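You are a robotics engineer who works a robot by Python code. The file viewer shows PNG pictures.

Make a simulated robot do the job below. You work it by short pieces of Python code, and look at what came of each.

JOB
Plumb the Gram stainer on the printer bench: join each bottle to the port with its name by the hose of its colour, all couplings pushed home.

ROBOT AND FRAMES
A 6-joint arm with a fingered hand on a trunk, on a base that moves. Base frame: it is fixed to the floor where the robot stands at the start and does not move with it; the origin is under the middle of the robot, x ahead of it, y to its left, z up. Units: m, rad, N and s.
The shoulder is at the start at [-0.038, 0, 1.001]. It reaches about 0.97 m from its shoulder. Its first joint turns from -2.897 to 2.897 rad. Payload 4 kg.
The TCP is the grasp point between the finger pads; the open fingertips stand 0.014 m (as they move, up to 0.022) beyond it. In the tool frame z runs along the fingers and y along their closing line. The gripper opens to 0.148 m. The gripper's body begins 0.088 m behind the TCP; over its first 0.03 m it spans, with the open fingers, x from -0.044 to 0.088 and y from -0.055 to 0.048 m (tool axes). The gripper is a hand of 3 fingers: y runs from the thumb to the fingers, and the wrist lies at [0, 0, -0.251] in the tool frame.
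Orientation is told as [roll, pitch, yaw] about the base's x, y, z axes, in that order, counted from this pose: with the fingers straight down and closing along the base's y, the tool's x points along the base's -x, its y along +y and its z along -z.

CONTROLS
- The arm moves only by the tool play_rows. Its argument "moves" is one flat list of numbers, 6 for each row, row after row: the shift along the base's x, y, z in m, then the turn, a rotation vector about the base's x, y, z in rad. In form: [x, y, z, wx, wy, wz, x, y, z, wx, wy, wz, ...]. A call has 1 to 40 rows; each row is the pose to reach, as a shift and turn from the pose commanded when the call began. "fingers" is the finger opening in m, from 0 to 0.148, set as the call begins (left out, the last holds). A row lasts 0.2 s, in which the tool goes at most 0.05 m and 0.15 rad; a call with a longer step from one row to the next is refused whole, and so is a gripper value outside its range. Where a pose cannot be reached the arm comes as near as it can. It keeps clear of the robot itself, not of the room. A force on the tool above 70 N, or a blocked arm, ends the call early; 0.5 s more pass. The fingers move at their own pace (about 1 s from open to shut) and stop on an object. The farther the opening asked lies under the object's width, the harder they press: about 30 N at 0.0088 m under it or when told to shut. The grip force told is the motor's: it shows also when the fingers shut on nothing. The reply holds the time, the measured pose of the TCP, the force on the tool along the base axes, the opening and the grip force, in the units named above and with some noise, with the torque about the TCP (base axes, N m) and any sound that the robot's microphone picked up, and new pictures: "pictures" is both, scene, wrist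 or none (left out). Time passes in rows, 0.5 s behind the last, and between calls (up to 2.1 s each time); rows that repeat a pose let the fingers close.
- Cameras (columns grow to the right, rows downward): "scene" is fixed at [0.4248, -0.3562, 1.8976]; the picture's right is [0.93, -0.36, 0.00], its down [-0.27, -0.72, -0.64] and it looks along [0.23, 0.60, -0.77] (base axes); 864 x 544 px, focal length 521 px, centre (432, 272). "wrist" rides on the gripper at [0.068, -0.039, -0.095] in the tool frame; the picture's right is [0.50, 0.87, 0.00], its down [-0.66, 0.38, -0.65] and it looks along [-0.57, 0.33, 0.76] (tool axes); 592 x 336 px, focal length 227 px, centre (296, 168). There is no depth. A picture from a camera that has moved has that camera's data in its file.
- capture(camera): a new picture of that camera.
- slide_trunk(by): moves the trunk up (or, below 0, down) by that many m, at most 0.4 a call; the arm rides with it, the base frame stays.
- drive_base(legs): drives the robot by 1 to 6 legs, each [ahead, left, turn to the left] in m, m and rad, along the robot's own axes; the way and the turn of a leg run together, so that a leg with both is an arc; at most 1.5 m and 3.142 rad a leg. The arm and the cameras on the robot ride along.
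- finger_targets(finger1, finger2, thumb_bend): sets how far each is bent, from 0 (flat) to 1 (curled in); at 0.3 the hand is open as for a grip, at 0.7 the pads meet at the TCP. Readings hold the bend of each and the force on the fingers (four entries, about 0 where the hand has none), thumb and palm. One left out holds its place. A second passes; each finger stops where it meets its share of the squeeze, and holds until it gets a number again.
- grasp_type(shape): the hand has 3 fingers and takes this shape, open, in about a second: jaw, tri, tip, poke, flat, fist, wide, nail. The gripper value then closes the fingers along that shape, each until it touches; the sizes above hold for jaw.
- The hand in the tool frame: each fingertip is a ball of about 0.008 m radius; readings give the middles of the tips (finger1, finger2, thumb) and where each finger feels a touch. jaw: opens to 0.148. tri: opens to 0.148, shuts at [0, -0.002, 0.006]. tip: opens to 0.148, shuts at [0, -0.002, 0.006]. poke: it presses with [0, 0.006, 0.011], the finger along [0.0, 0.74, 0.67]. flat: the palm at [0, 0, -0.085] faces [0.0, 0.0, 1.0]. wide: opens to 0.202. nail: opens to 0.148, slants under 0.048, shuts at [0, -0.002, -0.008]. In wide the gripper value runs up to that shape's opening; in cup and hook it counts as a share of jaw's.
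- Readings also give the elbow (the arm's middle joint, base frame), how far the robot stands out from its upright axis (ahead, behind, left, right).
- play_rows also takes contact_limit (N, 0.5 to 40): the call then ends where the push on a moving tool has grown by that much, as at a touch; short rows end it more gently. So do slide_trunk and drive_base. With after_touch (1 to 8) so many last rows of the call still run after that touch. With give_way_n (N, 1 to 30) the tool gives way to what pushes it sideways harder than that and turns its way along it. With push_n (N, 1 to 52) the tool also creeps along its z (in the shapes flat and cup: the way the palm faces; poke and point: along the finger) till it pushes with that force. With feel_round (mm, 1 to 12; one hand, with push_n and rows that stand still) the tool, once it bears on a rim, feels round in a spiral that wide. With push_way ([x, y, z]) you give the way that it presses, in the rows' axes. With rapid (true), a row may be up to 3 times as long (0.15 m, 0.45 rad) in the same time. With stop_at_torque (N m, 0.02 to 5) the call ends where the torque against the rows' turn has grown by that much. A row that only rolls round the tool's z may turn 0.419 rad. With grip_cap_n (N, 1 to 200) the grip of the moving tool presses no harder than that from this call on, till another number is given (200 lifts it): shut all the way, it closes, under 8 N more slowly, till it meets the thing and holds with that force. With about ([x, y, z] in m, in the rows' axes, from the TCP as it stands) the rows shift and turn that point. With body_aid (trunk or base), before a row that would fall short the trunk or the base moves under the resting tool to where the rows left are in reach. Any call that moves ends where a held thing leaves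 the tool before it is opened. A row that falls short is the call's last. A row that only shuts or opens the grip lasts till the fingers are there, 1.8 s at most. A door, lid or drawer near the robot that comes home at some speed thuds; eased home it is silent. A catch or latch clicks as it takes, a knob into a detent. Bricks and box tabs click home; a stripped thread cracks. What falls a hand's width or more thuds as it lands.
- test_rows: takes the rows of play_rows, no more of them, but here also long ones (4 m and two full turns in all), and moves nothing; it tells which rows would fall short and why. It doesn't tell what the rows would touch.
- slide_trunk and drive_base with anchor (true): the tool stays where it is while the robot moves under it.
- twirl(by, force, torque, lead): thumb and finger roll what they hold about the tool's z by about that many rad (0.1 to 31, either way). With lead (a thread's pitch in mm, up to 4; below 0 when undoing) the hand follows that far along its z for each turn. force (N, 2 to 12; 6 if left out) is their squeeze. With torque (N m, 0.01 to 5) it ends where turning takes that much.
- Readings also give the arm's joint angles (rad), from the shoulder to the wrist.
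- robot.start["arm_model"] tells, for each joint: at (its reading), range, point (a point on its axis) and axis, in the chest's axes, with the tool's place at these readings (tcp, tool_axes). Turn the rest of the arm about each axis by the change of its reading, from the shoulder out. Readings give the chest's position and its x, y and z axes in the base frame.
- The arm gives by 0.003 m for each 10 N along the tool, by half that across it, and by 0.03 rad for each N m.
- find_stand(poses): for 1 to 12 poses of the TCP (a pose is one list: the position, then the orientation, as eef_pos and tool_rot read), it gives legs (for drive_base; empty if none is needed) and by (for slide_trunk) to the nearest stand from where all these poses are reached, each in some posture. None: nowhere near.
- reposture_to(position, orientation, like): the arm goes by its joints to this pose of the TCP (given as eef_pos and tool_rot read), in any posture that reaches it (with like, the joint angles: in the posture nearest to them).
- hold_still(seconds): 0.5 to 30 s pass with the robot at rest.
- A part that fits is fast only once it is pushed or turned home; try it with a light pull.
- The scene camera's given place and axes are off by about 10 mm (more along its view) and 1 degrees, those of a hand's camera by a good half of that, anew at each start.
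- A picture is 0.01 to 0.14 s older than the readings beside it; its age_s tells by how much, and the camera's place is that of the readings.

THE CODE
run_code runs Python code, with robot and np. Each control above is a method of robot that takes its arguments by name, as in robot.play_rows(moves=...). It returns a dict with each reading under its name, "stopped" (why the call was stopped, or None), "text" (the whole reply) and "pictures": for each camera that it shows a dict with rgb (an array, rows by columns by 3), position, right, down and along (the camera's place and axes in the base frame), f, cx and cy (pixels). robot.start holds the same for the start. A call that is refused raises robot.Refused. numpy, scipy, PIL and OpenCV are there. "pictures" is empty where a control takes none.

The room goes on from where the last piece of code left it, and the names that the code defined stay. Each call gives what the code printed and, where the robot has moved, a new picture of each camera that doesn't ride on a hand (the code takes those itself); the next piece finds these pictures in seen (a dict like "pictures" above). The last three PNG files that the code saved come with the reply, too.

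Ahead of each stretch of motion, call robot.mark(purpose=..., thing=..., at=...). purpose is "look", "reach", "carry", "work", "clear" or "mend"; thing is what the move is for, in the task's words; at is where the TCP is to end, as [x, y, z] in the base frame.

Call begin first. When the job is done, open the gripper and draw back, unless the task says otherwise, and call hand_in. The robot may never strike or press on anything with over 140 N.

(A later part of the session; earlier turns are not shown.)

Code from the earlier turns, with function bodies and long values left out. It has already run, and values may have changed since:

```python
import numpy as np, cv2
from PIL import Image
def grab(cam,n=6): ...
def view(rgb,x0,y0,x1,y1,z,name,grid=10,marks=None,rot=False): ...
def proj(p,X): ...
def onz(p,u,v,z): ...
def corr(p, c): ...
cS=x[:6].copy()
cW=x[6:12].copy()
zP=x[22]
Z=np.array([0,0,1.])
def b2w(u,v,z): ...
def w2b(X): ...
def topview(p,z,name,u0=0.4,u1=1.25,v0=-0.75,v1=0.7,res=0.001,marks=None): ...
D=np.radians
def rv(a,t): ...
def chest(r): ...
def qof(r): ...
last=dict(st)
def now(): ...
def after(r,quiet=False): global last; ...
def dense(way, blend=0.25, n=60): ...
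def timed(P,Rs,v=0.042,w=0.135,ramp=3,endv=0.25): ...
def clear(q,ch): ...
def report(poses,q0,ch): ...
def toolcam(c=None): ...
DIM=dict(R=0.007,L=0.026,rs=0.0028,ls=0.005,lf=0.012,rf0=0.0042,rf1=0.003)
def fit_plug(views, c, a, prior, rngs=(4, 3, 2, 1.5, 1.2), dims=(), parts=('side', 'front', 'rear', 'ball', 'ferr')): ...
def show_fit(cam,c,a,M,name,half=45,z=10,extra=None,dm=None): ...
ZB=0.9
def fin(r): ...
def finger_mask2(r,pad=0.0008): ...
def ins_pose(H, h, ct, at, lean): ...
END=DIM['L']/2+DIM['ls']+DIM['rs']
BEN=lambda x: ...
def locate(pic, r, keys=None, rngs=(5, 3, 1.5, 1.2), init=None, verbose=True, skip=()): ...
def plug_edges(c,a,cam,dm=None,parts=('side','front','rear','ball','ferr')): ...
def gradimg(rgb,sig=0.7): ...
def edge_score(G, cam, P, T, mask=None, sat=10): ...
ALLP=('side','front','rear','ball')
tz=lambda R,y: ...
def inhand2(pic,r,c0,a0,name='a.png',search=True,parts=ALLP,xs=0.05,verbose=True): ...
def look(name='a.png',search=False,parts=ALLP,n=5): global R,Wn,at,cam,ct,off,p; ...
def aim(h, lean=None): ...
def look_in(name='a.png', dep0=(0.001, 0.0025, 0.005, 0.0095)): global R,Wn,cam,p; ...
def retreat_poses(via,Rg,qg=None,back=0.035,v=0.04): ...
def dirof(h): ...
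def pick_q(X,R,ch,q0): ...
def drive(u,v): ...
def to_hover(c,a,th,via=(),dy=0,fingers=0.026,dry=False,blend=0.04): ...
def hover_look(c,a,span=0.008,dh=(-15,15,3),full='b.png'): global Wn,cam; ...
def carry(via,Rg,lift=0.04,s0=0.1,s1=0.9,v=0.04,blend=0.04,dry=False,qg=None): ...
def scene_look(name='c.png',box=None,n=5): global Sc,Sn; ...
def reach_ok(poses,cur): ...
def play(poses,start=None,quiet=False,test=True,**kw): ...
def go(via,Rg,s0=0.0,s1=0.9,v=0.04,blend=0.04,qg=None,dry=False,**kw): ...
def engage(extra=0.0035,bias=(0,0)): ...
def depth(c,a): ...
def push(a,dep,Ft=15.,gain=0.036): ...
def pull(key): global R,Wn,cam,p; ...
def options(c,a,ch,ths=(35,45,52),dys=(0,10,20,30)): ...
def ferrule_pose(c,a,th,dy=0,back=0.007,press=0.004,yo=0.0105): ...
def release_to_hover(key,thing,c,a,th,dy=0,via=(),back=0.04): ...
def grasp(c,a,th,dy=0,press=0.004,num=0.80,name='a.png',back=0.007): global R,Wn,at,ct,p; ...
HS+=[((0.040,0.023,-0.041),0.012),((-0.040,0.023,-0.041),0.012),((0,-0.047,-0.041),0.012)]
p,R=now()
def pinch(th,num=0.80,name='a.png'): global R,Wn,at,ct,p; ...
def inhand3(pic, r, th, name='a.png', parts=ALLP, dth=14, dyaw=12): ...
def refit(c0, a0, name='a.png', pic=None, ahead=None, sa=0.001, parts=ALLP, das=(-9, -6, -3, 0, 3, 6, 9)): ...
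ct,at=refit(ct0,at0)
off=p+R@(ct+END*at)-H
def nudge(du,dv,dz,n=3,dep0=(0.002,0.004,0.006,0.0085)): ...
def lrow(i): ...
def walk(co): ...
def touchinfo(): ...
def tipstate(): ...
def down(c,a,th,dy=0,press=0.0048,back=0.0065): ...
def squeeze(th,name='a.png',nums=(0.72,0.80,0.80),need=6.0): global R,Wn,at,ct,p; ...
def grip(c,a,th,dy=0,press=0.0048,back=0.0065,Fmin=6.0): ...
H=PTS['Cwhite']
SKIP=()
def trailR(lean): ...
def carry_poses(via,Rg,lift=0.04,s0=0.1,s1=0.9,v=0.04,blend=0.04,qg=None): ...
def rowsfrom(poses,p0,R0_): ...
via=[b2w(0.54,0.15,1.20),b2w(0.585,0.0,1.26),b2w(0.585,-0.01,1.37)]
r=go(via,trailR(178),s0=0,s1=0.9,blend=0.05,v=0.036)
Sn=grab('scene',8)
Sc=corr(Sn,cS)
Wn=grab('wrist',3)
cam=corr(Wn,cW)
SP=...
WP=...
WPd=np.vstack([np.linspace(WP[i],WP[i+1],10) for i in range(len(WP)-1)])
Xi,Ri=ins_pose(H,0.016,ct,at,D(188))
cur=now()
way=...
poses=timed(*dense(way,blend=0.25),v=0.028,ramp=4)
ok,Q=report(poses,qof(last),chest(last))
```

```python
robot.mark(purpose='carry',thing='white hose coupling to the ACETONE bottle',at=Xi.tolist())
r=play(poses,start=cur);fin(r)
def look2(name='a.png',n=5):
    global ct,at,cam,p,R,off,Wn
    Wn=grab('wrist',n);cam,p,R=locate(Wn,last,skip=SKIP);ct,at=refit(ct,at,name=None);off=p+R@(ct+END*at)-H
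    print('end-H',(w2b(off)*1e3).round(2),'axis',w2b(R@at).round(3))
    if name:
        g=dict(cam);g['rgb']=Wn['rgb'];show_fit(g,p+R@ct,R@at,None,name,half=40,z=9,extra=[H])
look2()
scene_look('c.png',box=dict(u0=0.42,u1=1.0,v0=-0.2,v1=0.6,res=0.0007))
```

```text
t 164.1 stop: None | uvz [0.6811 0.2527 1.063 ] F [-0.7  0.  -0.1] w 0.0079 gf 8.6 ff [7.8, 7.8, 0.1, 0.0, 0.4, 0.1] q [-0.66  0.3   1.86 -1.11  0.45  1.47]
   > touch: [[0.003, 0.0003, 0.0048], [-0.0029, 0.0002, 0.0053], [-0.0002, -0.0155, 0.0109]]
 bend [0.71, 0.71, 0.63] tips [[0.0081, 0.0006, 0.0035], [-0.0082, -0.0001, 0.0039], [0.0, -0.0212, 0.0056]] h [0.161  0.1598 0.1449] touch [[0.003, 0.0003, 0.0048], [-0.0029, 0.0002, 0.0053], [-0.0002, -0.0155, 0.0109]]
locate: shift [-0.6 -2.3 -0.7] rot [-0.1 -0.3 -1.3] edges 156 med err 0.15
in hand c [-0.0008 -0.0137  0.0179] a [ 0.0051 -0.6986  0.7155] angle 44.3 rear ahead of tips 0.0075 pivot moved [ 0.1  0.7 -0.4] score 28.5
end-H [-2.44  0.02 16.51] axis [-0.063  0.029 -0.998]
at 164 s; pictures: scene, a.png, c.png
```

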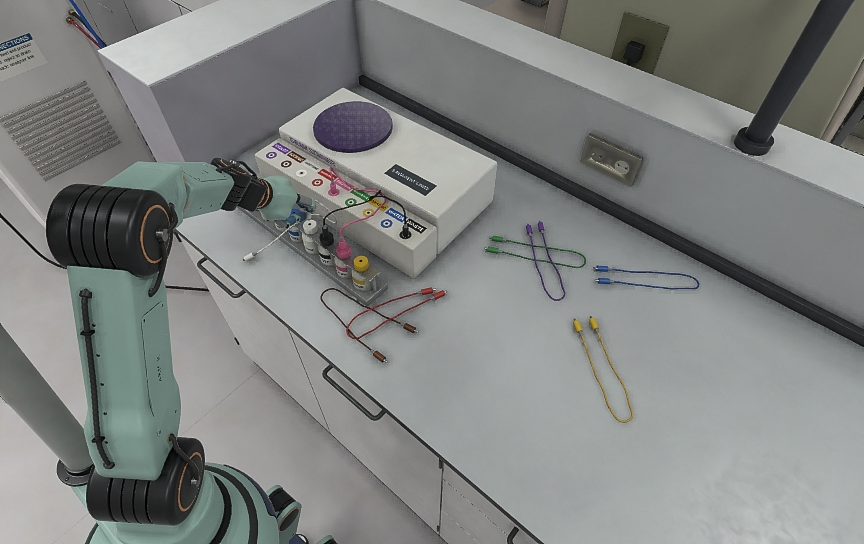

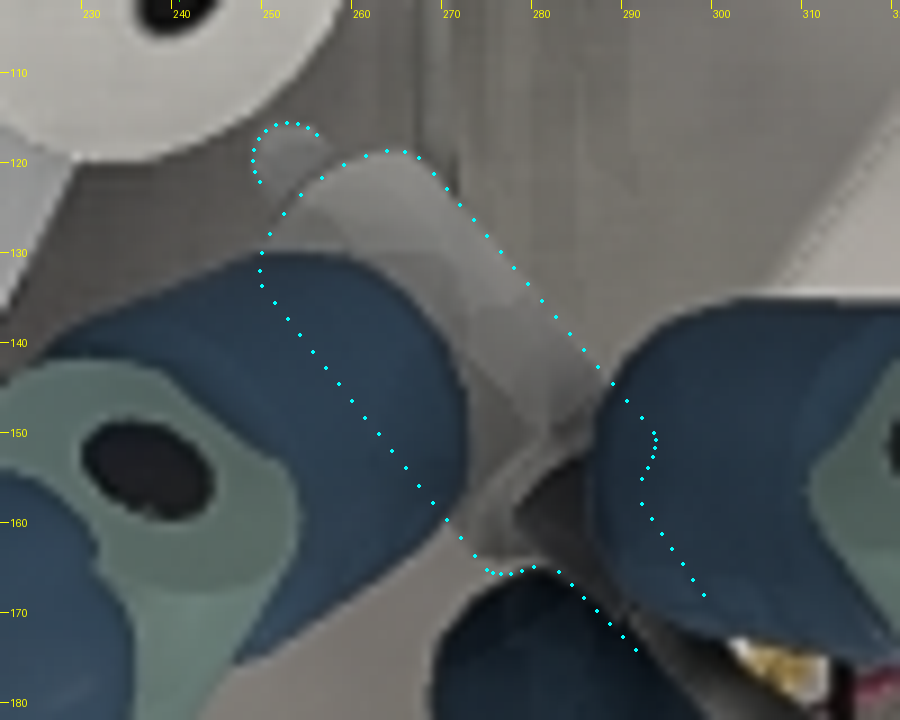

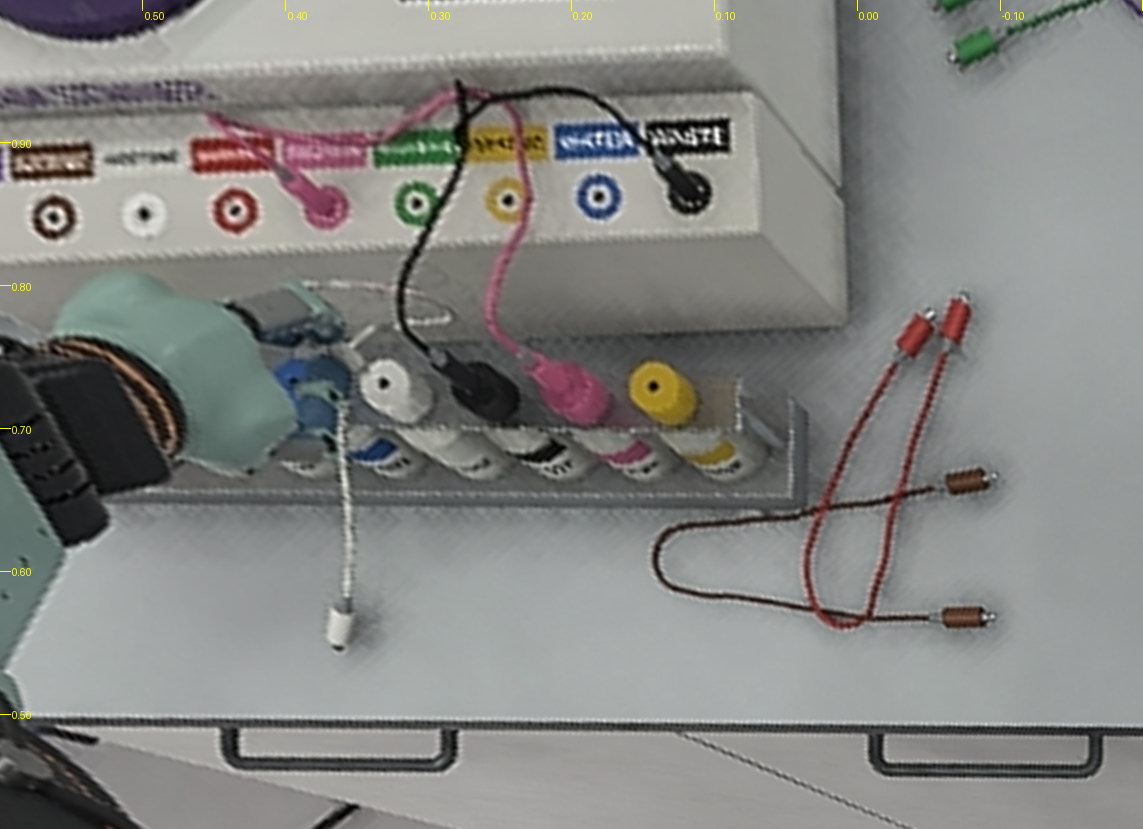

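```python
def stretch(rgb,x0=235,y0=100,x1=305,y1=175,lo=8,hi=88):
    s=rgb[y0:y1,x0:x1].astype(float);a_,b_=np.percentile(s.mean(-1),[lo,hi]);return np.clip((rgb.astype(float)-a_)/(b_-a_)*235,0,255).astype(np.uint8)
Wn=grab('wrist',10);g=toolcam();g['rgb']=np.clip((Wn['rgb'].astype(float)-70)*4,0,255).astype(np.uint8)
show_fit(g,ct,at,None,'a.png',half=34,z=13)
c_,a_=refit(np.array([-0.0016,-0.0136,0.0191]),np.array([-0.0335,-0.6566,0.7535]),name=None,pic=g)
show_fit(g,c_,a_,None,'b.png',half=34,z=13);print(w2b(p+R@(c_+END*a_)-H)*1e3,w2b(R@a_))
```

```text
in hand c [-0.0009 -0.0137  0.0183] a [-0.0022 -0.696   0.7181] angle 44.1 rear ahead of tips 0.0077 pivot moved [ 0.1  0.6 -0.2] score 30.7
[-2.1169 -0.2015 16.2709] [-0.0584  0.0221 -0.998 ]
at 164 s; pictures: a.png, b.png
```

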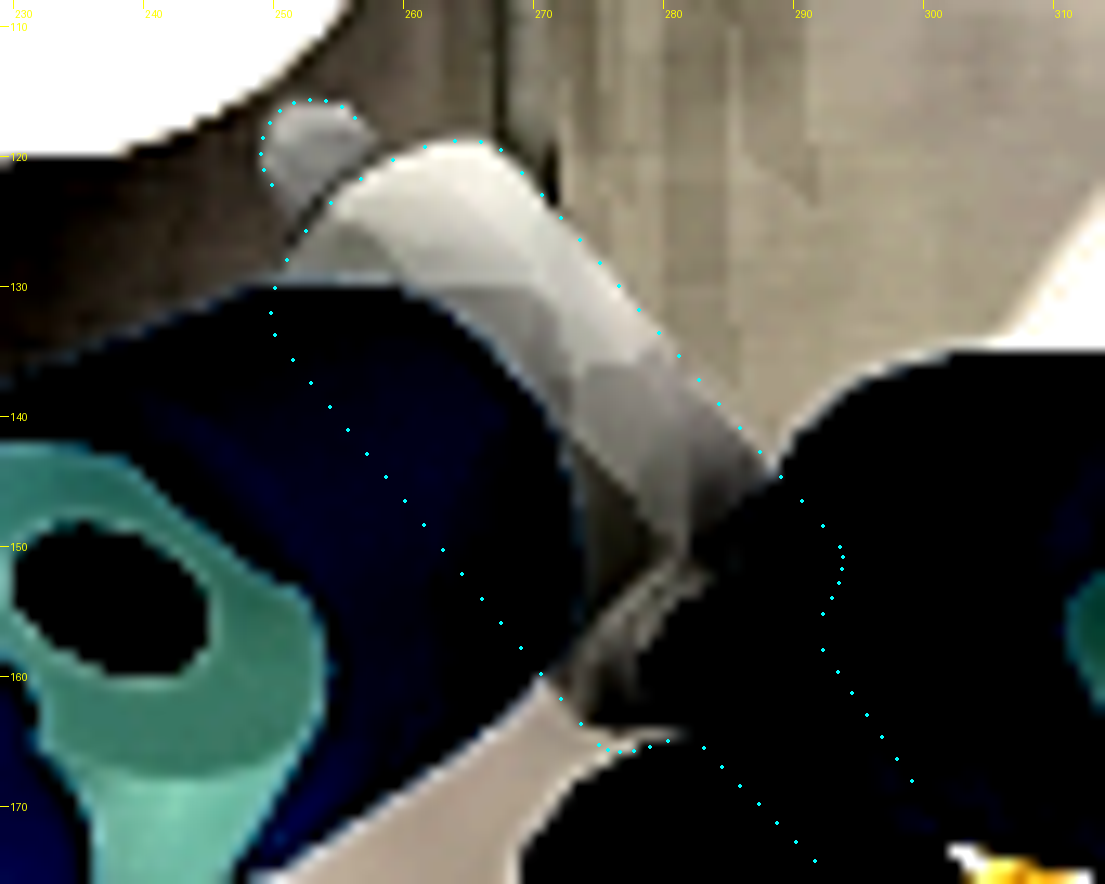

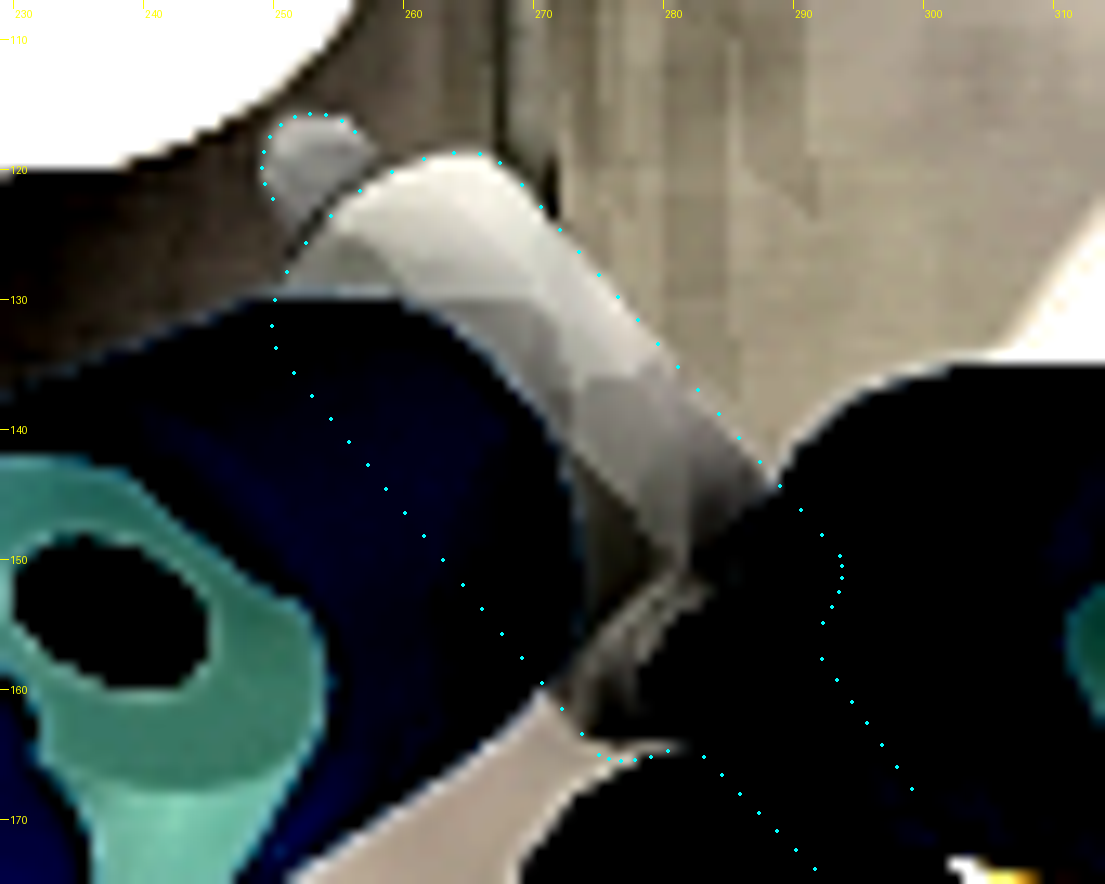

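```python
ct,at=c_,a_
robot.mark(purpose='work',thing='push the white coupling into the ACETONE bottle',at=aim(-0.0085)[0].tolist())
c,a=engage();touchinfo()
```

```text
t 165.7 stop: None | uvz [0.6778 0.2524 1.0435] F [-1.1 -0.1  6.1] w 0.0086 gf 9.2 ff [9.1, 8.7, 0.1, 0.0, 0.4, 0.0] q [-0.68  0.33  1.91 -1.42  0.47  1.78]
   > touch: [[0.003, 0.001, 0.0054], [-0.0029, 0.0004, 0.0042], [-0.0004, -0.0163, 0.011]]
 bend [0.7, 0.71, 0.63] tips [[0.0095, 0.0018, 0.0039], [-0.0081, 0.0005, 0.0041], [0.0, -0.0212, 0.0056]] h [0.142  0.1409 0.1246] touch [[0.003, 0.001, 0.0054], [-0.0029, 0.0004, 0.0042], [-0.0004, -0.0163, 0.011]]
locate: shift [ 0.7 -0.5 -0.6] rot [ 0.3  0.4 -3. ] edges 161 med err 0.15
in socket: end-H [-0.16  0.05 -2.29] axis [ 0.056 -0.033 -0.998] by tips [ 0.022 -0.046 -0.999] tips height 0.0395 score 19.4
  tips [-0.9  1.9 39.5] touch [-0.6  1.3 38.6] F [-1.1 -0.1  6.1] torque about hole [0.024 0.009 0.031]
at 166 s; pictures: scene, a.png
```

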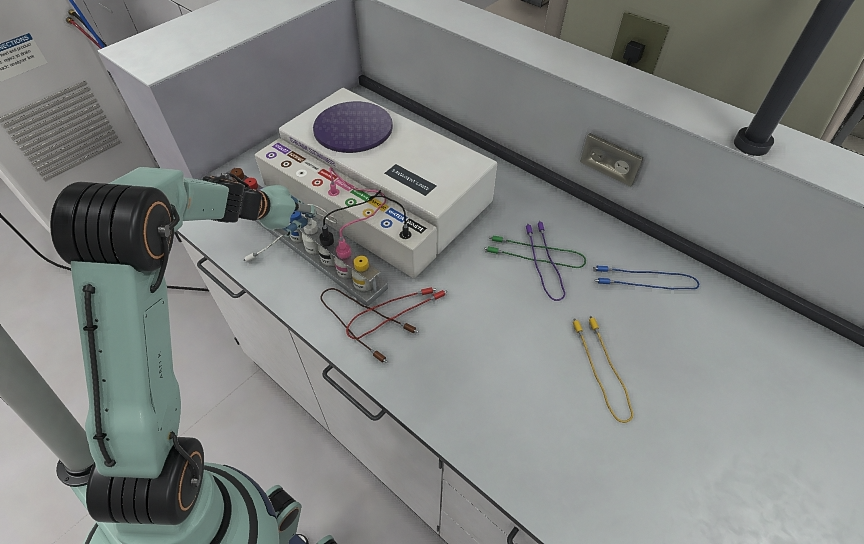

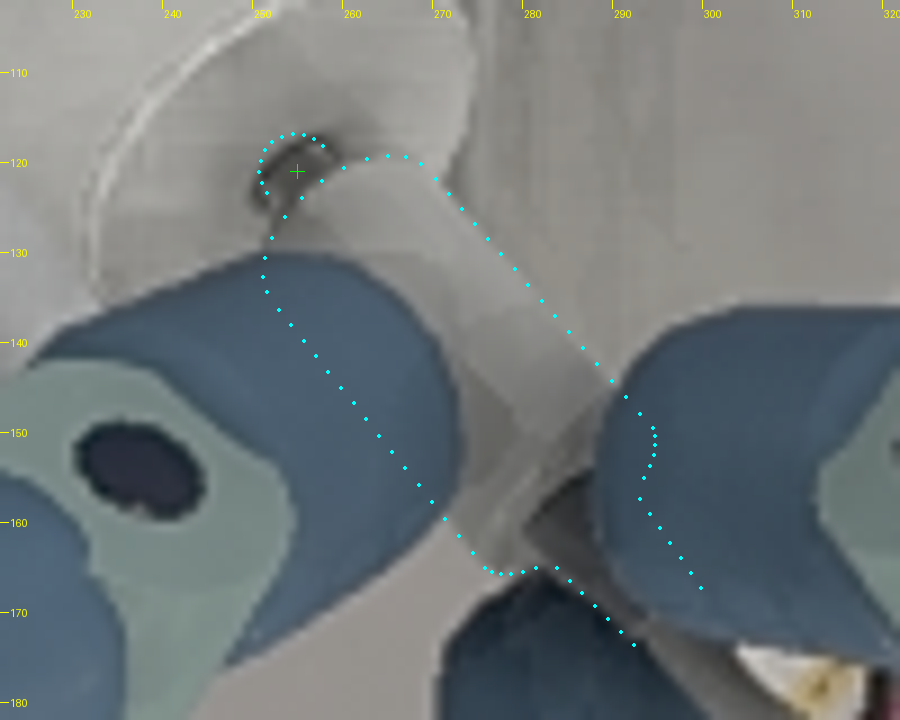

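```python
def touchmid():
    tc=[t for t in (last.get('touch') or [None])[:2] if t is not None]
    if len(tc)==2: return p+R@np.mean(tc,0)
    T=np.array(last['fingertips']);return p+R@((T[0]+T[1])/2)
def push2(dep,lat=None,kb=0.00055,extra=0.0035):
    F=max(0,last['force'][2]);th=np.arccos(-R[2,2]);hz=-R[:,1]*[1,1,0];hz/=np.linalg.norm(hz)
    T=np.array(last['fingertips']);hgt=(p+R@((T[0]+T[1])/2)-H)[2];slide=np.clip(hgt-(0.0345-dep)-0.006,0,0.003)
    d=(H+0.0007*hz-touchmid())*[1,1,0] if lat is None else b2w(lat[0],lat[1],0)*1e-3
    f1=max(0,12-F);z1=f1*0.0008+slide;z2=z1+(0.0085-dep)+extra;b=(kb*f1+0.5*slide)*np.sin(th)**2/0.5
    rows=[np.r_[d+0.45*b*hz-0.45*z1*Z,0,0,0],np.r_[d+b*hz-z1*Z,0,0,0]]+[np.r_[d+(b+0.0003*k)*hz-z*Z,0,0,0] for k,z in enumerate(np.linspace(z1,z2,5)[1:],1)]
    print('d',(w2b(d)*1e3).round(1),'back %.1f down %.1f'%(b*1e3+1.2,z2*1e3))
    r=after(robot.play_rows(moves=np.ravel(rows).tolist()));fin(r);s='snap' in r['text']
    c,a=look_in(dep0=(0.0085,) if s else (0.002,0.004,0.006));touchinfo();return s,c,a
sn,c,a=push2(0.0023,lat=(0,-0.7));print(sn)
```

```text
d [ 0.  -0.7  0. ] back 5.0 down 15.8
t 167.4 stop: None | uvz [0.6725 0.2519 1.0312] F [ 0.3  0.4 14.8] w 0.0134 gf 12.9 ff [13.3, 11.6, 0.1, 0.0, 0.0, 0.0] q [-0.69  0.35  1.94 -1.51  0.47  1.89]
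   > touch: [[0.005, 0.0049, 0.0064], [-0.0025, 0.0038, 0.006], -]
   > heard: snap
 bend [0.69, 0.7, 0.63] tips [[0.009, 0.0062, 0.0054], [-0.0079, 0.0047, 0.004], [0.0, -0.0212, 0.0056]] h [0.1318 0.1317 0.1123] touch [[0.005, 0.0049, 0.0064], [-0.0025, 0.0038, 0.006], None]
locate: shift [ 1.2 -0.7 -0.5] rot [-0.6  0.4 -3.4] edges 165 med err 0.16
in socket: end-H [ 1.12 -0.6  -9.43] axis [ 0.091 -0.047 -0.995] by tips [ 0.067 -0.045 -0.997] tips height 0.0298 score 17.1
  tips [-2.1  1.4 29.8] touch [-1.9  2.2 28. ] F [ 0.3  0.4 14.8] torque about hole [0.021 0.074 0.006]
True
at 167 s; pictures: scene, a.png
```

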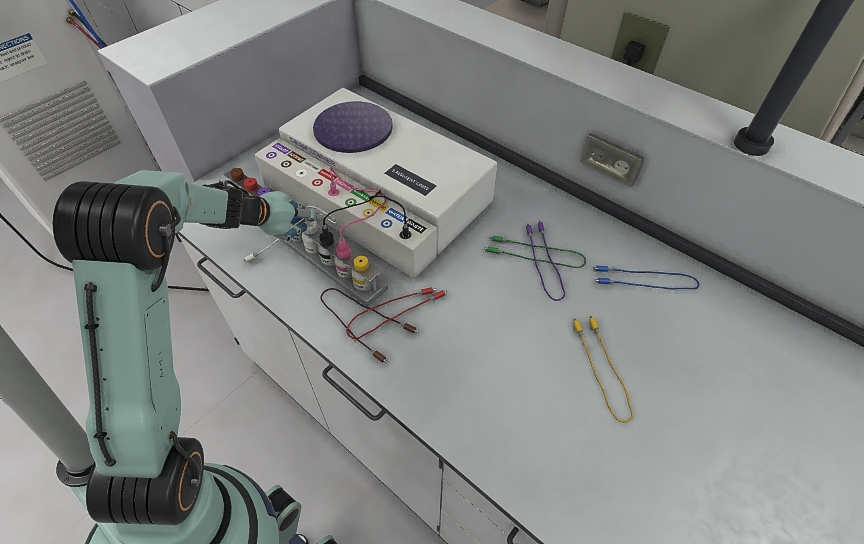

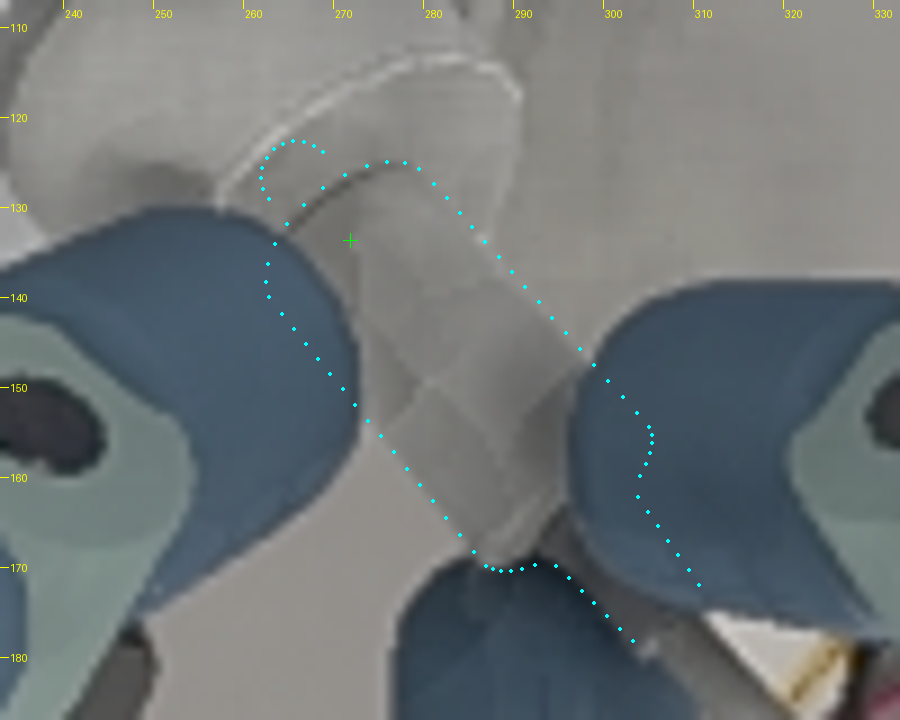

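```python
pull('Cwhite');touchinfo()
Sn=grab('scene',10);Sc=corr(Sn,cS);topview(Sc,zP,'c.png',u0=0.48,u1=0.84,v0=0.2,v1=0.52,res=0.0003)
view(Wn['rgb'],0,0,592,336,2,'b.png',grid=40)
```

```text
t 168.5 stop: None | uvz [0.6772 0.2526 1.0369] F [ 1.7  0.5 -5.1] w 0.008 gf 7.0 ff [7.3, 6.8, 0.1, 0.0, 0.1, 0.0] q [-0.68  0.34  1.92 -1.44  0.47  1.81]
   > touch: [[0.0039, -0.0003, 0.0051], [-0.0028, -0.0012, 0.0032], -]
 bend [0.7, 0.71, 0.63] tips [[0.0092, 0.0, 0.0039], [-0.0078, -0.0005, 0.0027], [0.0, -0.0212, 0.0056]] h [0.1341 0.1346 0.118 ] touch [[0.0039, -0.0003, 0.0051], [-0.0028, -0.0012, 0.0032], None]
locate: shift [ 0.2 -1.4 -0.8] rot [-0.3 -1.1 -1.7] edges 152 med err 0.17
  tips [-3.6  1.  32.2] touch [-3.3  0.9 31.3] F [ 1.7  0.5 -5.1] torque about hole [-0.034  0.04   0.027]
at 168 s; pictures: scene, a.png, c.png, b.png
```

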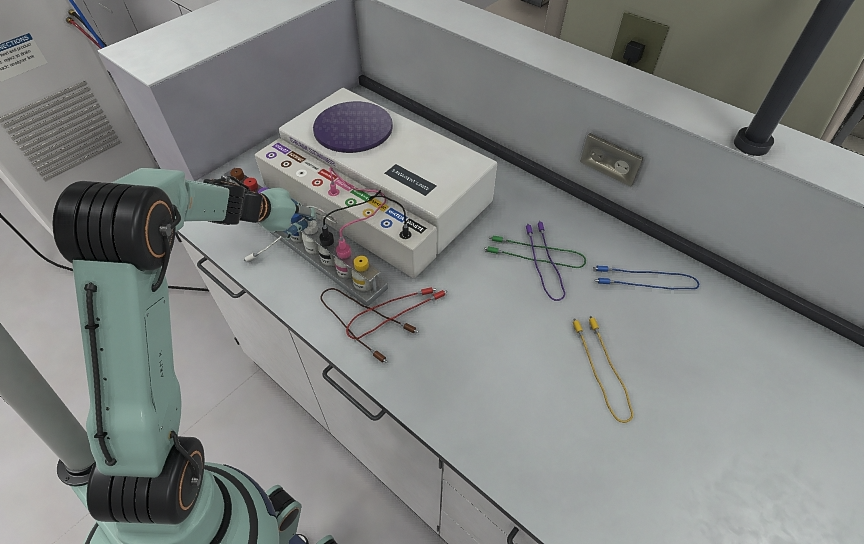

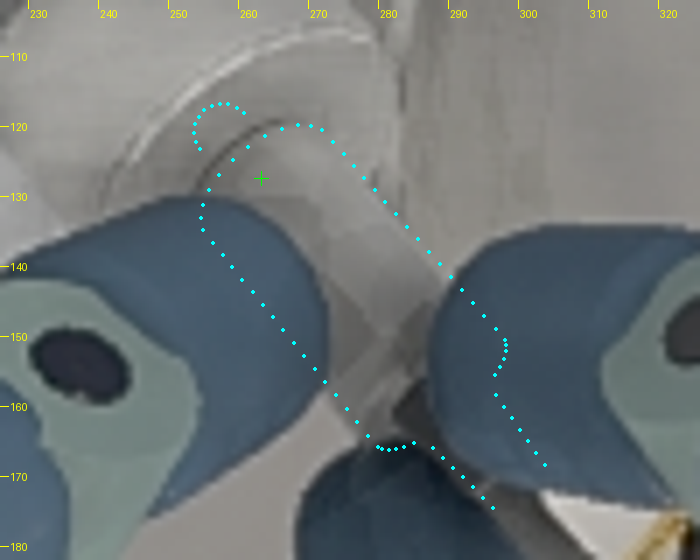

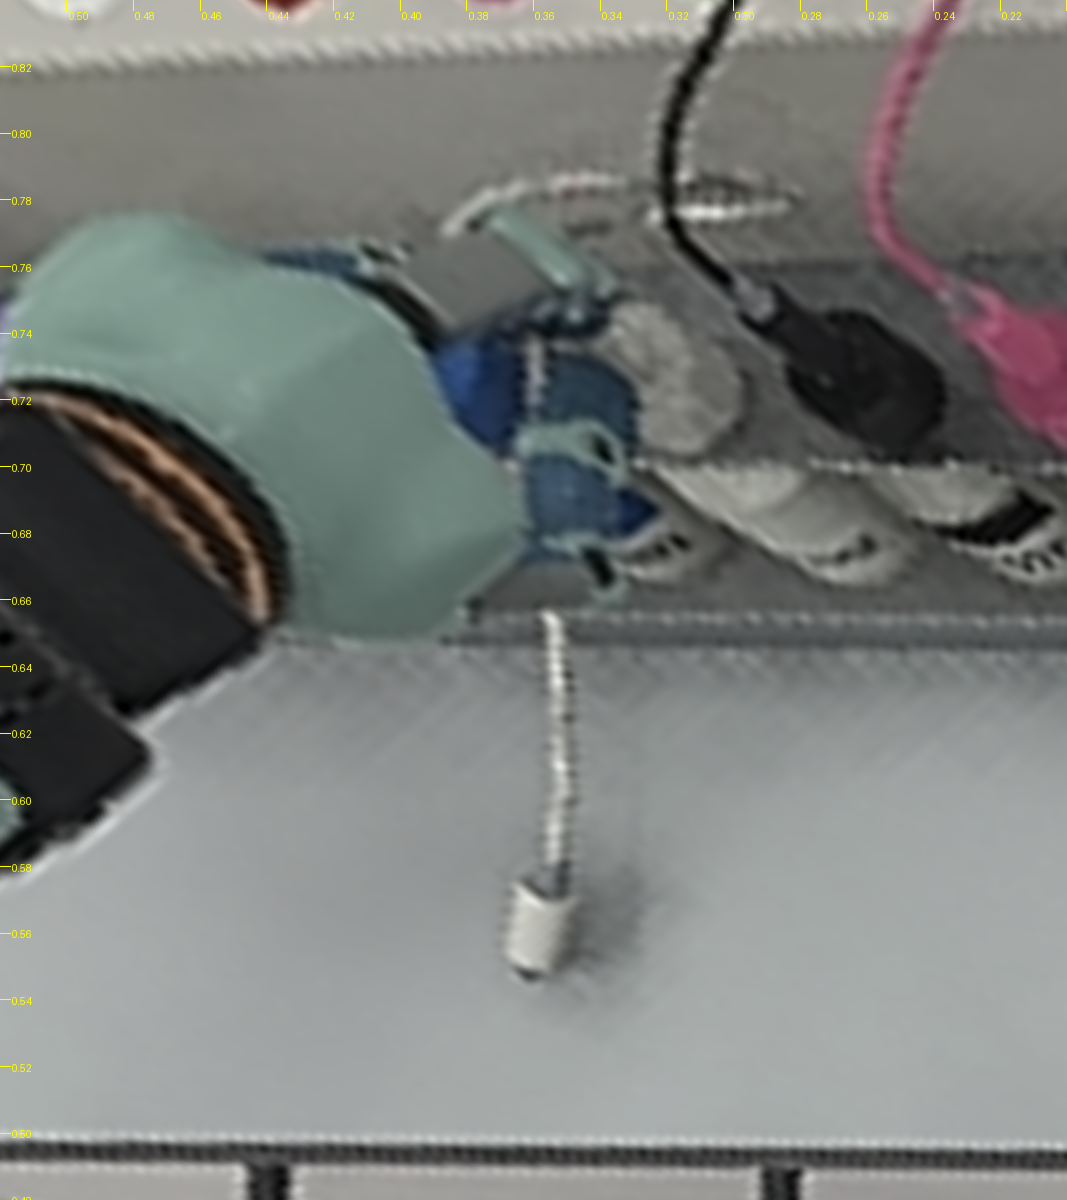

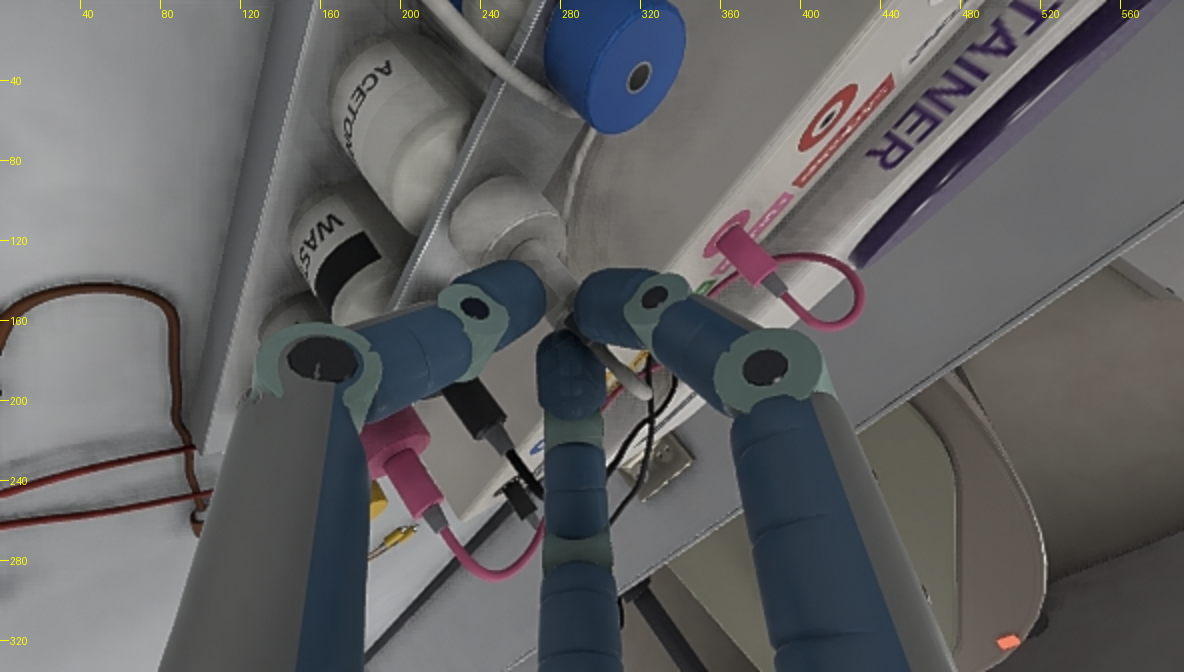

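```python
def lean_pose(tipxy,head,el):
    # coupling whose lowest point rests on the bench; el = how far it points below the horizontal
    a=np.cos(el)*dirof(head)-np.sin(el)*Z
    zc=max(DIM['R']*np.cos(el)+DIM['L']/2*np.sin(el),DIM['rs']+(DIM['L']/2+DIM['ls'])*np.sin(el))
    return zc,a
def find_lean(cam,uv,heads,els,span=2.0,parts=('side','front','rear','ball'),mask=None,top=6):
    G=gradimg(cam['rgb']);out=[]
    for el in els:
        for hd in heads:
            zc,a=lean_pose(None,hd,D(el));c0=onz(cam,uv[0],uv[1],ZB+zc);s_=np.linalg.norm(c0-cam['position'])/cam['f']
            g=np.arange(-span,span+1e-9,0.33)*s_;O=np.stack(np.meshgrid(g,g),-1).reshape(-1,2);O=np.c_[O,np.zeros(len(O))]
            P,T,_=plug_edges(c0,a,cam,parts=parts);s=edge_score(G,cam,P[None]+O[:,None],T[None],mask);i=s.argmax();out.append((s[i]/len(P),el,hd,c0+O[i],a))
    out.sort(key=lambda o:-o[0])
    for o in out[:top]: print('%.2f el %d head %d'%o[:3],w2b(o[3]))
    return out[0][3],out[0][4]
uv=proj(Sc,b2w(0.561,0.358,zP));print(uv)
c,a=find_lean(Sc,uv,np.arange(120,200,5),np.arange(0,61,5))
show_fit(Sc,c,a,None,'a.png',half=18,z=22)
```

```text
[249.9718 257.7958]
0.73 el 40 head 120 [0.557  0.3523 0.915 ]
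0.70 el 40 head 125 [0.557  0.3523 0.915 ]
0.69 el 45 head 120 [0.5554 0.3508 0.9163]
0.67 el 40 head 130 [0.5566 0.3515 0.915 ]
0.67 el 35 head 125 [0.5574 0.3535 0.9137]
0.66 el 30 head 125 [0.5618 0.3547 0.9123]
at 168 s; pictures: a.png
```

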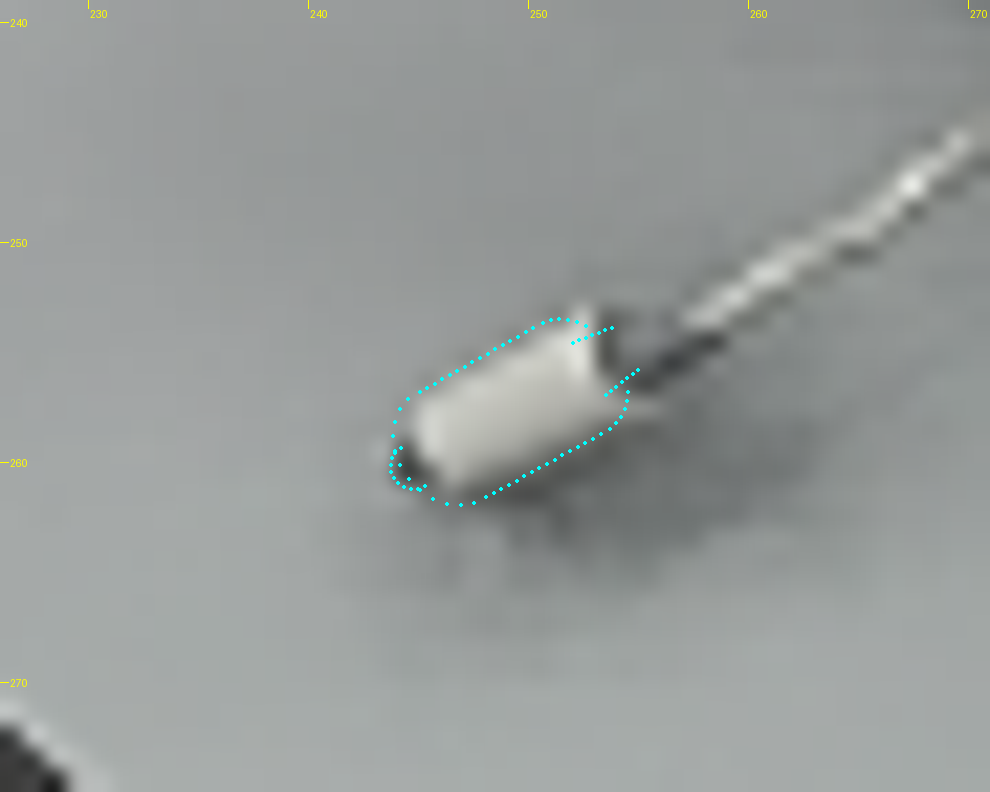

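```python
def air_pose(c,a,beta=D(45),rho=0,back=0.007,pin=(0,0.003,0.0062)):
    # tool pose that pinches the ferrule of a coupling with any axis a; beta = angle from tool z to a; rho = roll about a
    dn=-Z-(-Z@a)*a;dn/=np.linalg.norm(dn);dn=rv(a,rho)@dn
    z=np.cos(beta)*a+np.sin(beta)*dn;y=-np.sin(beta)*a+np.cos(beta)*dn;R_=np.stack([np.cross(y,z),y,z],1)
    return c-(DIM['L']/2+back)*a-R_@np.array(pin),R_
zc,a=lean_pose(None,135,D(35));c=b2w(0.558,0.353,ZB+zc)
print(HS)
for rho in (-40,-20,0,20,40):
    X,R_=air_pose(c,a,rho=D(rho));q=pick_q(X,R_,chest(last),qof(last));print(rho,w2b(X).round(3),w2b(R_[:,2]).round(2),None if q is None else (q.round(2),np.round(clear(q,chest(last)),3)))
```

```text
[((0, -0.03, -0.098), 0.021), ((0.026, 0.018, -0.098), 0.021), ((-0.026, 0.018, -0.098), 0.021), ((0, 0, -0.115), 0.045), ((0.072, -0.041, -0.102), 0.024), ((0, 0, -0.17), 0.042), ((0, 0, -0.21), 0.05), ((0, 0, -0.251), 0.065), ((0.04, 0.023, -0.041), 0.012), ((-0.04, 0.023, -0.041), 0.012), ((0, -0.047, -0.041), 0.012)]
-40 [0.566 0.339 0.93 ] [ 0.13  0.51 -0.85] (array([-0.59,  0.49,  1.91,  0.99,  0.35,  0.01]), array([0.029, 9.   ]))
-20 [0.567 0.341 0.931] [ 0.03  0.31 -0.95] (array([-0.65,  0.55,  1.71,  0.27,  0.58,  0.99]), array([0.042, 9.   ]))
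0 [0.568 0.343 0.931] [-0.12  0.12 -0.98] (array([-0.68,  0.67,  1.43,  0.11,  0.95,  1.4 ]), array([0.032, 8.   ]))
20 [0.57  0.344 0.931] [-0.31 -0.03 -0.95] (array([-0.67,  0.86,  1.09,  0.09,  1.35,  1.67]), array([0.002, 4.   ]))
40 [0.572 0.345 0.93 ] [-0.51 -0.13 -0.85] (array([-0.65,  1.13,  0.6 ,  0.14,  1.81,  1.92]), array([-0.024,  4.   ]))
at 168 s; pictures: none, as the robot has not moved
```

```python
Xg,Rg=air_pose(c,a,rho=D(-12));Xh=Xg-0.045*Rg[:,2]
poses=retreat_poses([b2w(0.585,0.31,1.05),Xh-0.025*Rg[:,2],Xh],Rg,back=0.04);ok,Q=report(poses[3:]+[(Xg,Rg)],qof(last),chest(last))
if ok:
    robot.mark(purpose='reach',thing='free coupling of the white hose',at=Xg.tolist())
    r=play(poses,start=(p,R),fingers=0.026)
    Wn=grab('wrist',6);cam,p,R=locate(Wn,last);view(Wn['rgb'],0,0,592,336,2,'b.png',grid=40)
    show_fit(cam,c,a,None,'a.png',half=45,z=9)
```

```text
rows 13 err 0.0000 margin [2.05 1.47 0.56 1.51 1.21 1.26] min|j6| 0.52 maxstep 0.20 clear 0.038 (part 8,row 12) qend [-0.66  0.59  1.61  0.17  0.72  1.19]
t 171.8 stop: None | uvz [0.5661 0.3319 0.9772] F [-0.4 -0.1 -0.4] w 0.0258 gf 0.1 ff [0.1, 0.0, 0.0, 0.1, 0.1, 0.0] q [-0.66  0.5   1.61  0.16  0.8   1.21]
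locate: shift [2.  0.3 2.6] rot [-0.7  0.8 -0.3] edges 45 med err 0.39
at 172 s; pictures: scene, b.png, a.png
```

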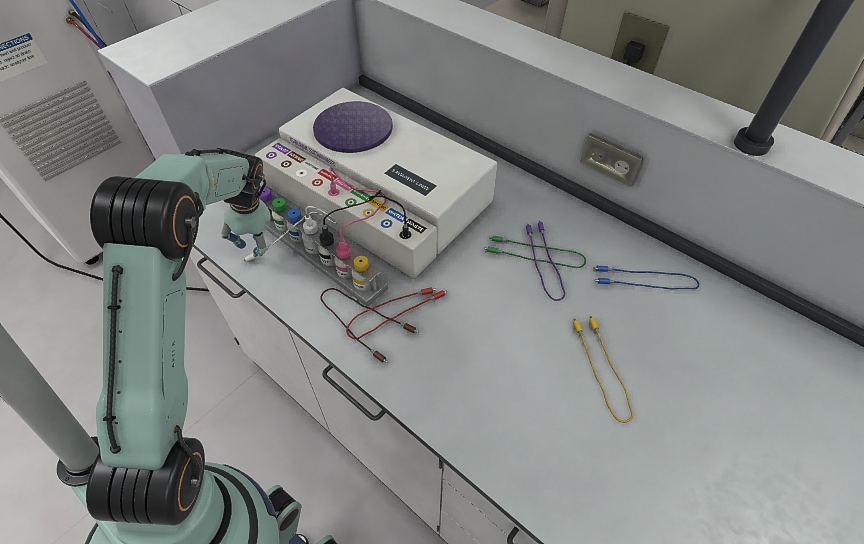

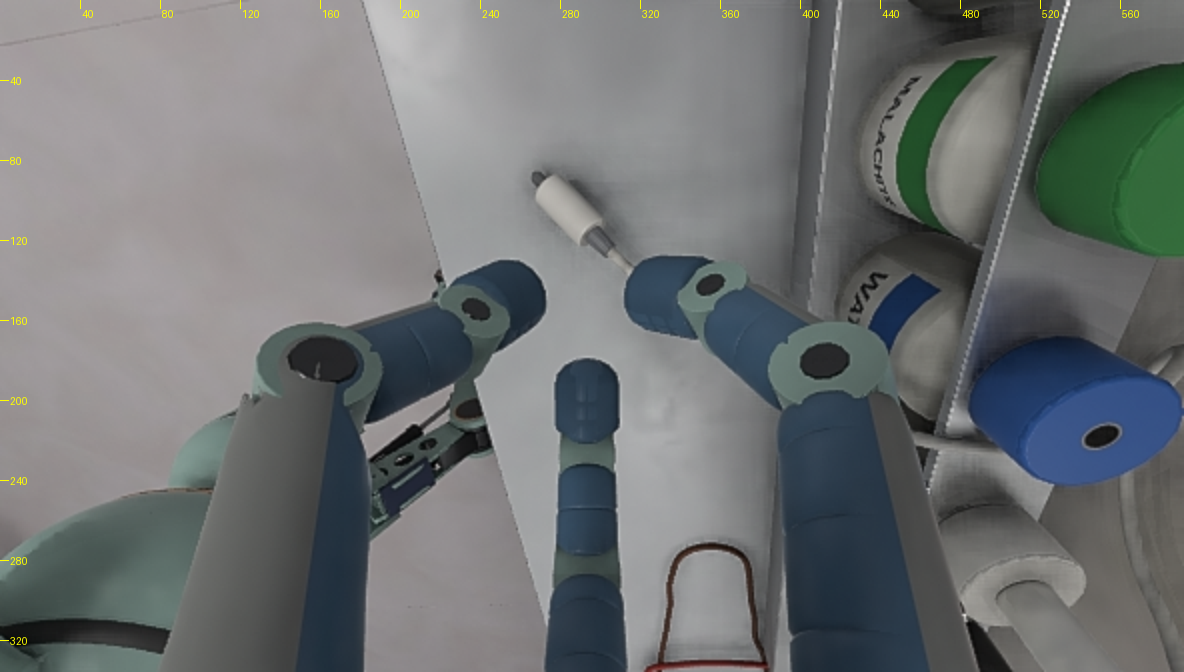

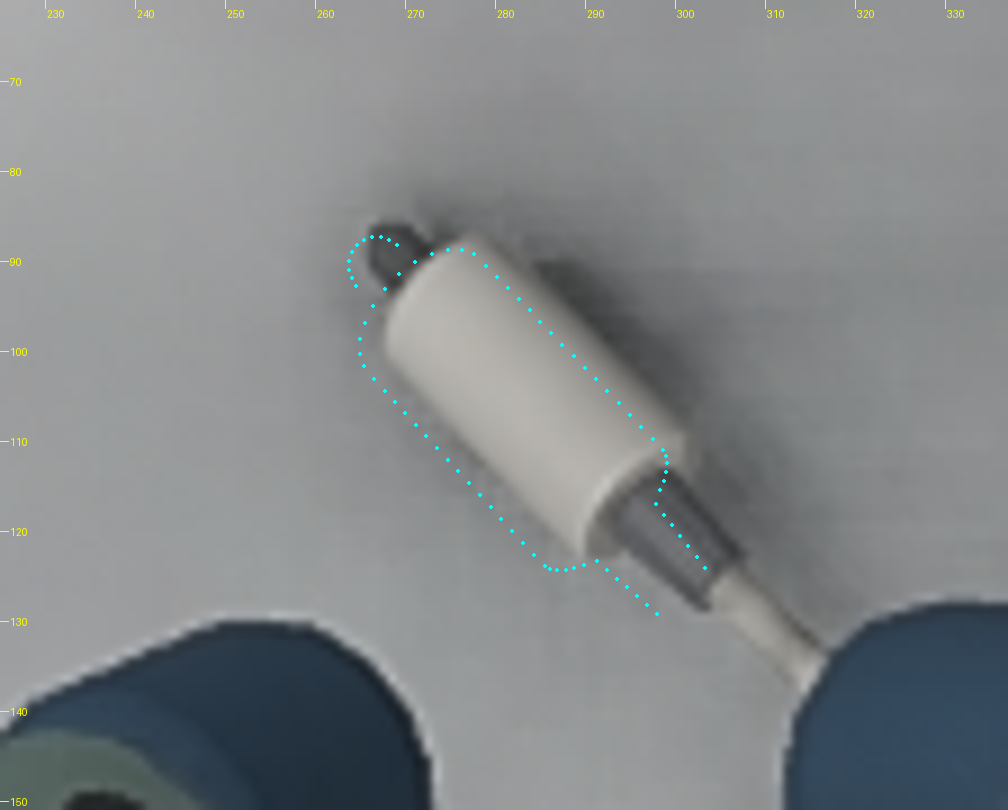

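```python
def lowest(c,a):
    el=np.arcsin(abs(a[2]));return c[2]-ZB-max(DIM['R']*np.cos(el)+DIM['L']/2*np.sin(el),DIM['rs']+(DIM['L']/2+DIM['ls'])*np.sin(el))
def fit_lean(c,a,both=True,name='a.png',span=0.006,sg=0.0005):
    global Wn,cam,Sn,Sc
    Wn=grab('wrist',5);cam=corr(Wn,cW);mk=finger_mask2(last);G=gradimg(cam['rgb'])
    g=np.arange(-span,span+1e-9,0.0007);O=np.stack(np.meshgrid(g,g),-1).reshape(-1,2);O=np.c_[O,np.zeros(len(O))];best=None
    for h in np.radians(np.arange(-15,15.1,5)):
        a1=rv(Z,h)@a;P,T,_=plug_edges(c,a1,cam,parts=ALLP);s=edge_score(G,cam,P[None]+O[:,None],T[None],mk);i=s.argmax()
        if best is None or s[i]>best[0]: best=(s[i],c+O[i],a1)
    views=[(cam,mk)]
    if both: Sn=grab('scene',6);Sc=corr(Sn,cS);views.append((Sc,None))
    c,a,_,M=fit_plug(views[:1],best[1],best[2],lambda c,a:[lowest(c,a)/sg],rngs=(3,2,1.5,1.2),parts=ALLP+('rim','ferr'))
    def pr(c,a):
        d=w2b(a);print('uvz',w2b(c),'head %.1f el %.1f'%(np.degrees(np.arctan2(d[1],d[0])),np.degrees(np.arcsin(-a[2]))),'gap %.4f'%lowest(c,a))
    pr(c,a)
    if name: show_fit(cam,c,a,M[0],name,half=40,z=9)
    if both: show_fit(Sc,c,a,None,'b.png',half=16,z=20)
    return c,a
c,a=fit_lean(c,a)
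```

```text
uvz [0.5589 0.3532 0.9117] head 133.9 el 28.1 gap -0.0001
at 172 s; pictures: a.png, b.png
```

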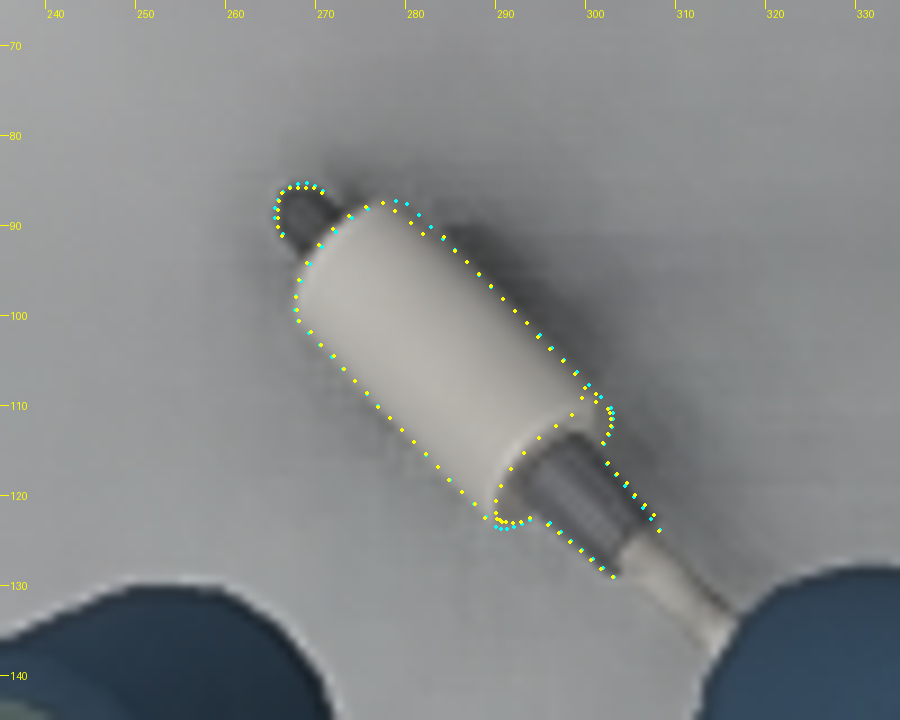

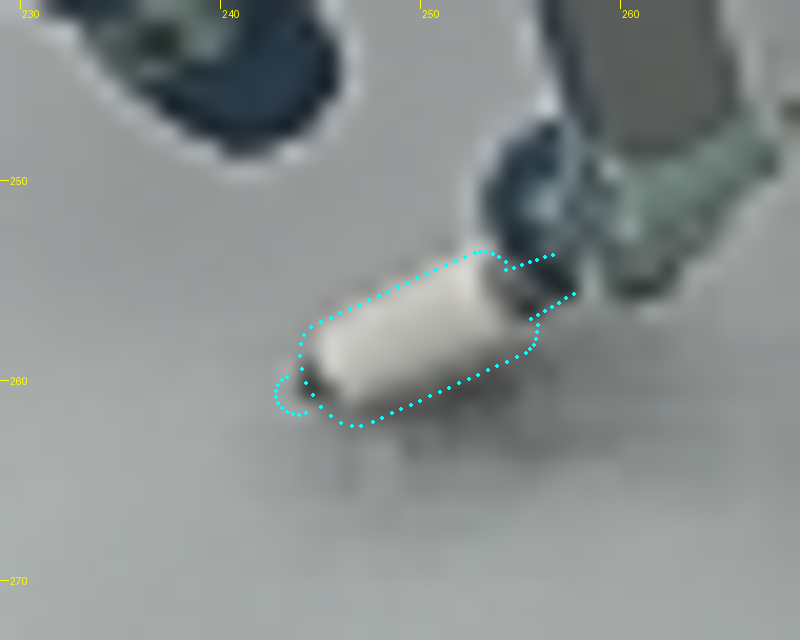

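```python
mk=finger_mask2(last);ims=[];cands={}
for el in (28,34,40,46):
    c_,a_,_,M=fit_plug([(cam,mk)],c,a,lambda c,a:[lowest(c,a)/0.0003,(-a[2]-np.sin(D(el)))/0.002],rngs=(3,2,1.5,1.2),parts=ALLP+('rim','ferr'))
    P_,T_,Lb=plug_edges(c_,a_,cam,parts=ALLP+('rim','ferr'));e=((proj(cam,P_)-M[0][0])*M[0][1]).sum(1);sc=(M[0][2]*np.exp(-(e/0.4)**2)).sum()
    d_=w2b(a_);print(el,'head %.1f'%np.degrees(np.arctan2(d_[1],d_[0])),'pinch point',w2b(c_-0.0195*a_),'score %.1f'%sc);cands[el]=(c_,a_)
    show_fit(cam,c_,a_,None,'t1.png',half=30,z=6);show_fit(Sc,c_,a_,None,'t2.png',half=12,z=15)
    ims.append(np.vstack([np.array(Image.open('t1.png').convert('RGB').resize((360,360))),np.array(Image.open('t2.png').convert('RGB').resize((360,360)))]))
Image.fromarray(np.hstack(ims)).save('a.png')
```

```text
28 head 133.9 pinch point [0.5708 0.3408 0.921 ] score 58.4
34 head 135.6 pinch point [0.5705 0.3425 0.9243] score 53.1
40 head 138.2 pinch point [0.5702 0.3443 0.9275] score 46.7
46 head 140.1 pinch point [0.5694 0.3461 0.9305] score 36.8
at 172 s; pictures: t1.png, t2.png, a.png
```

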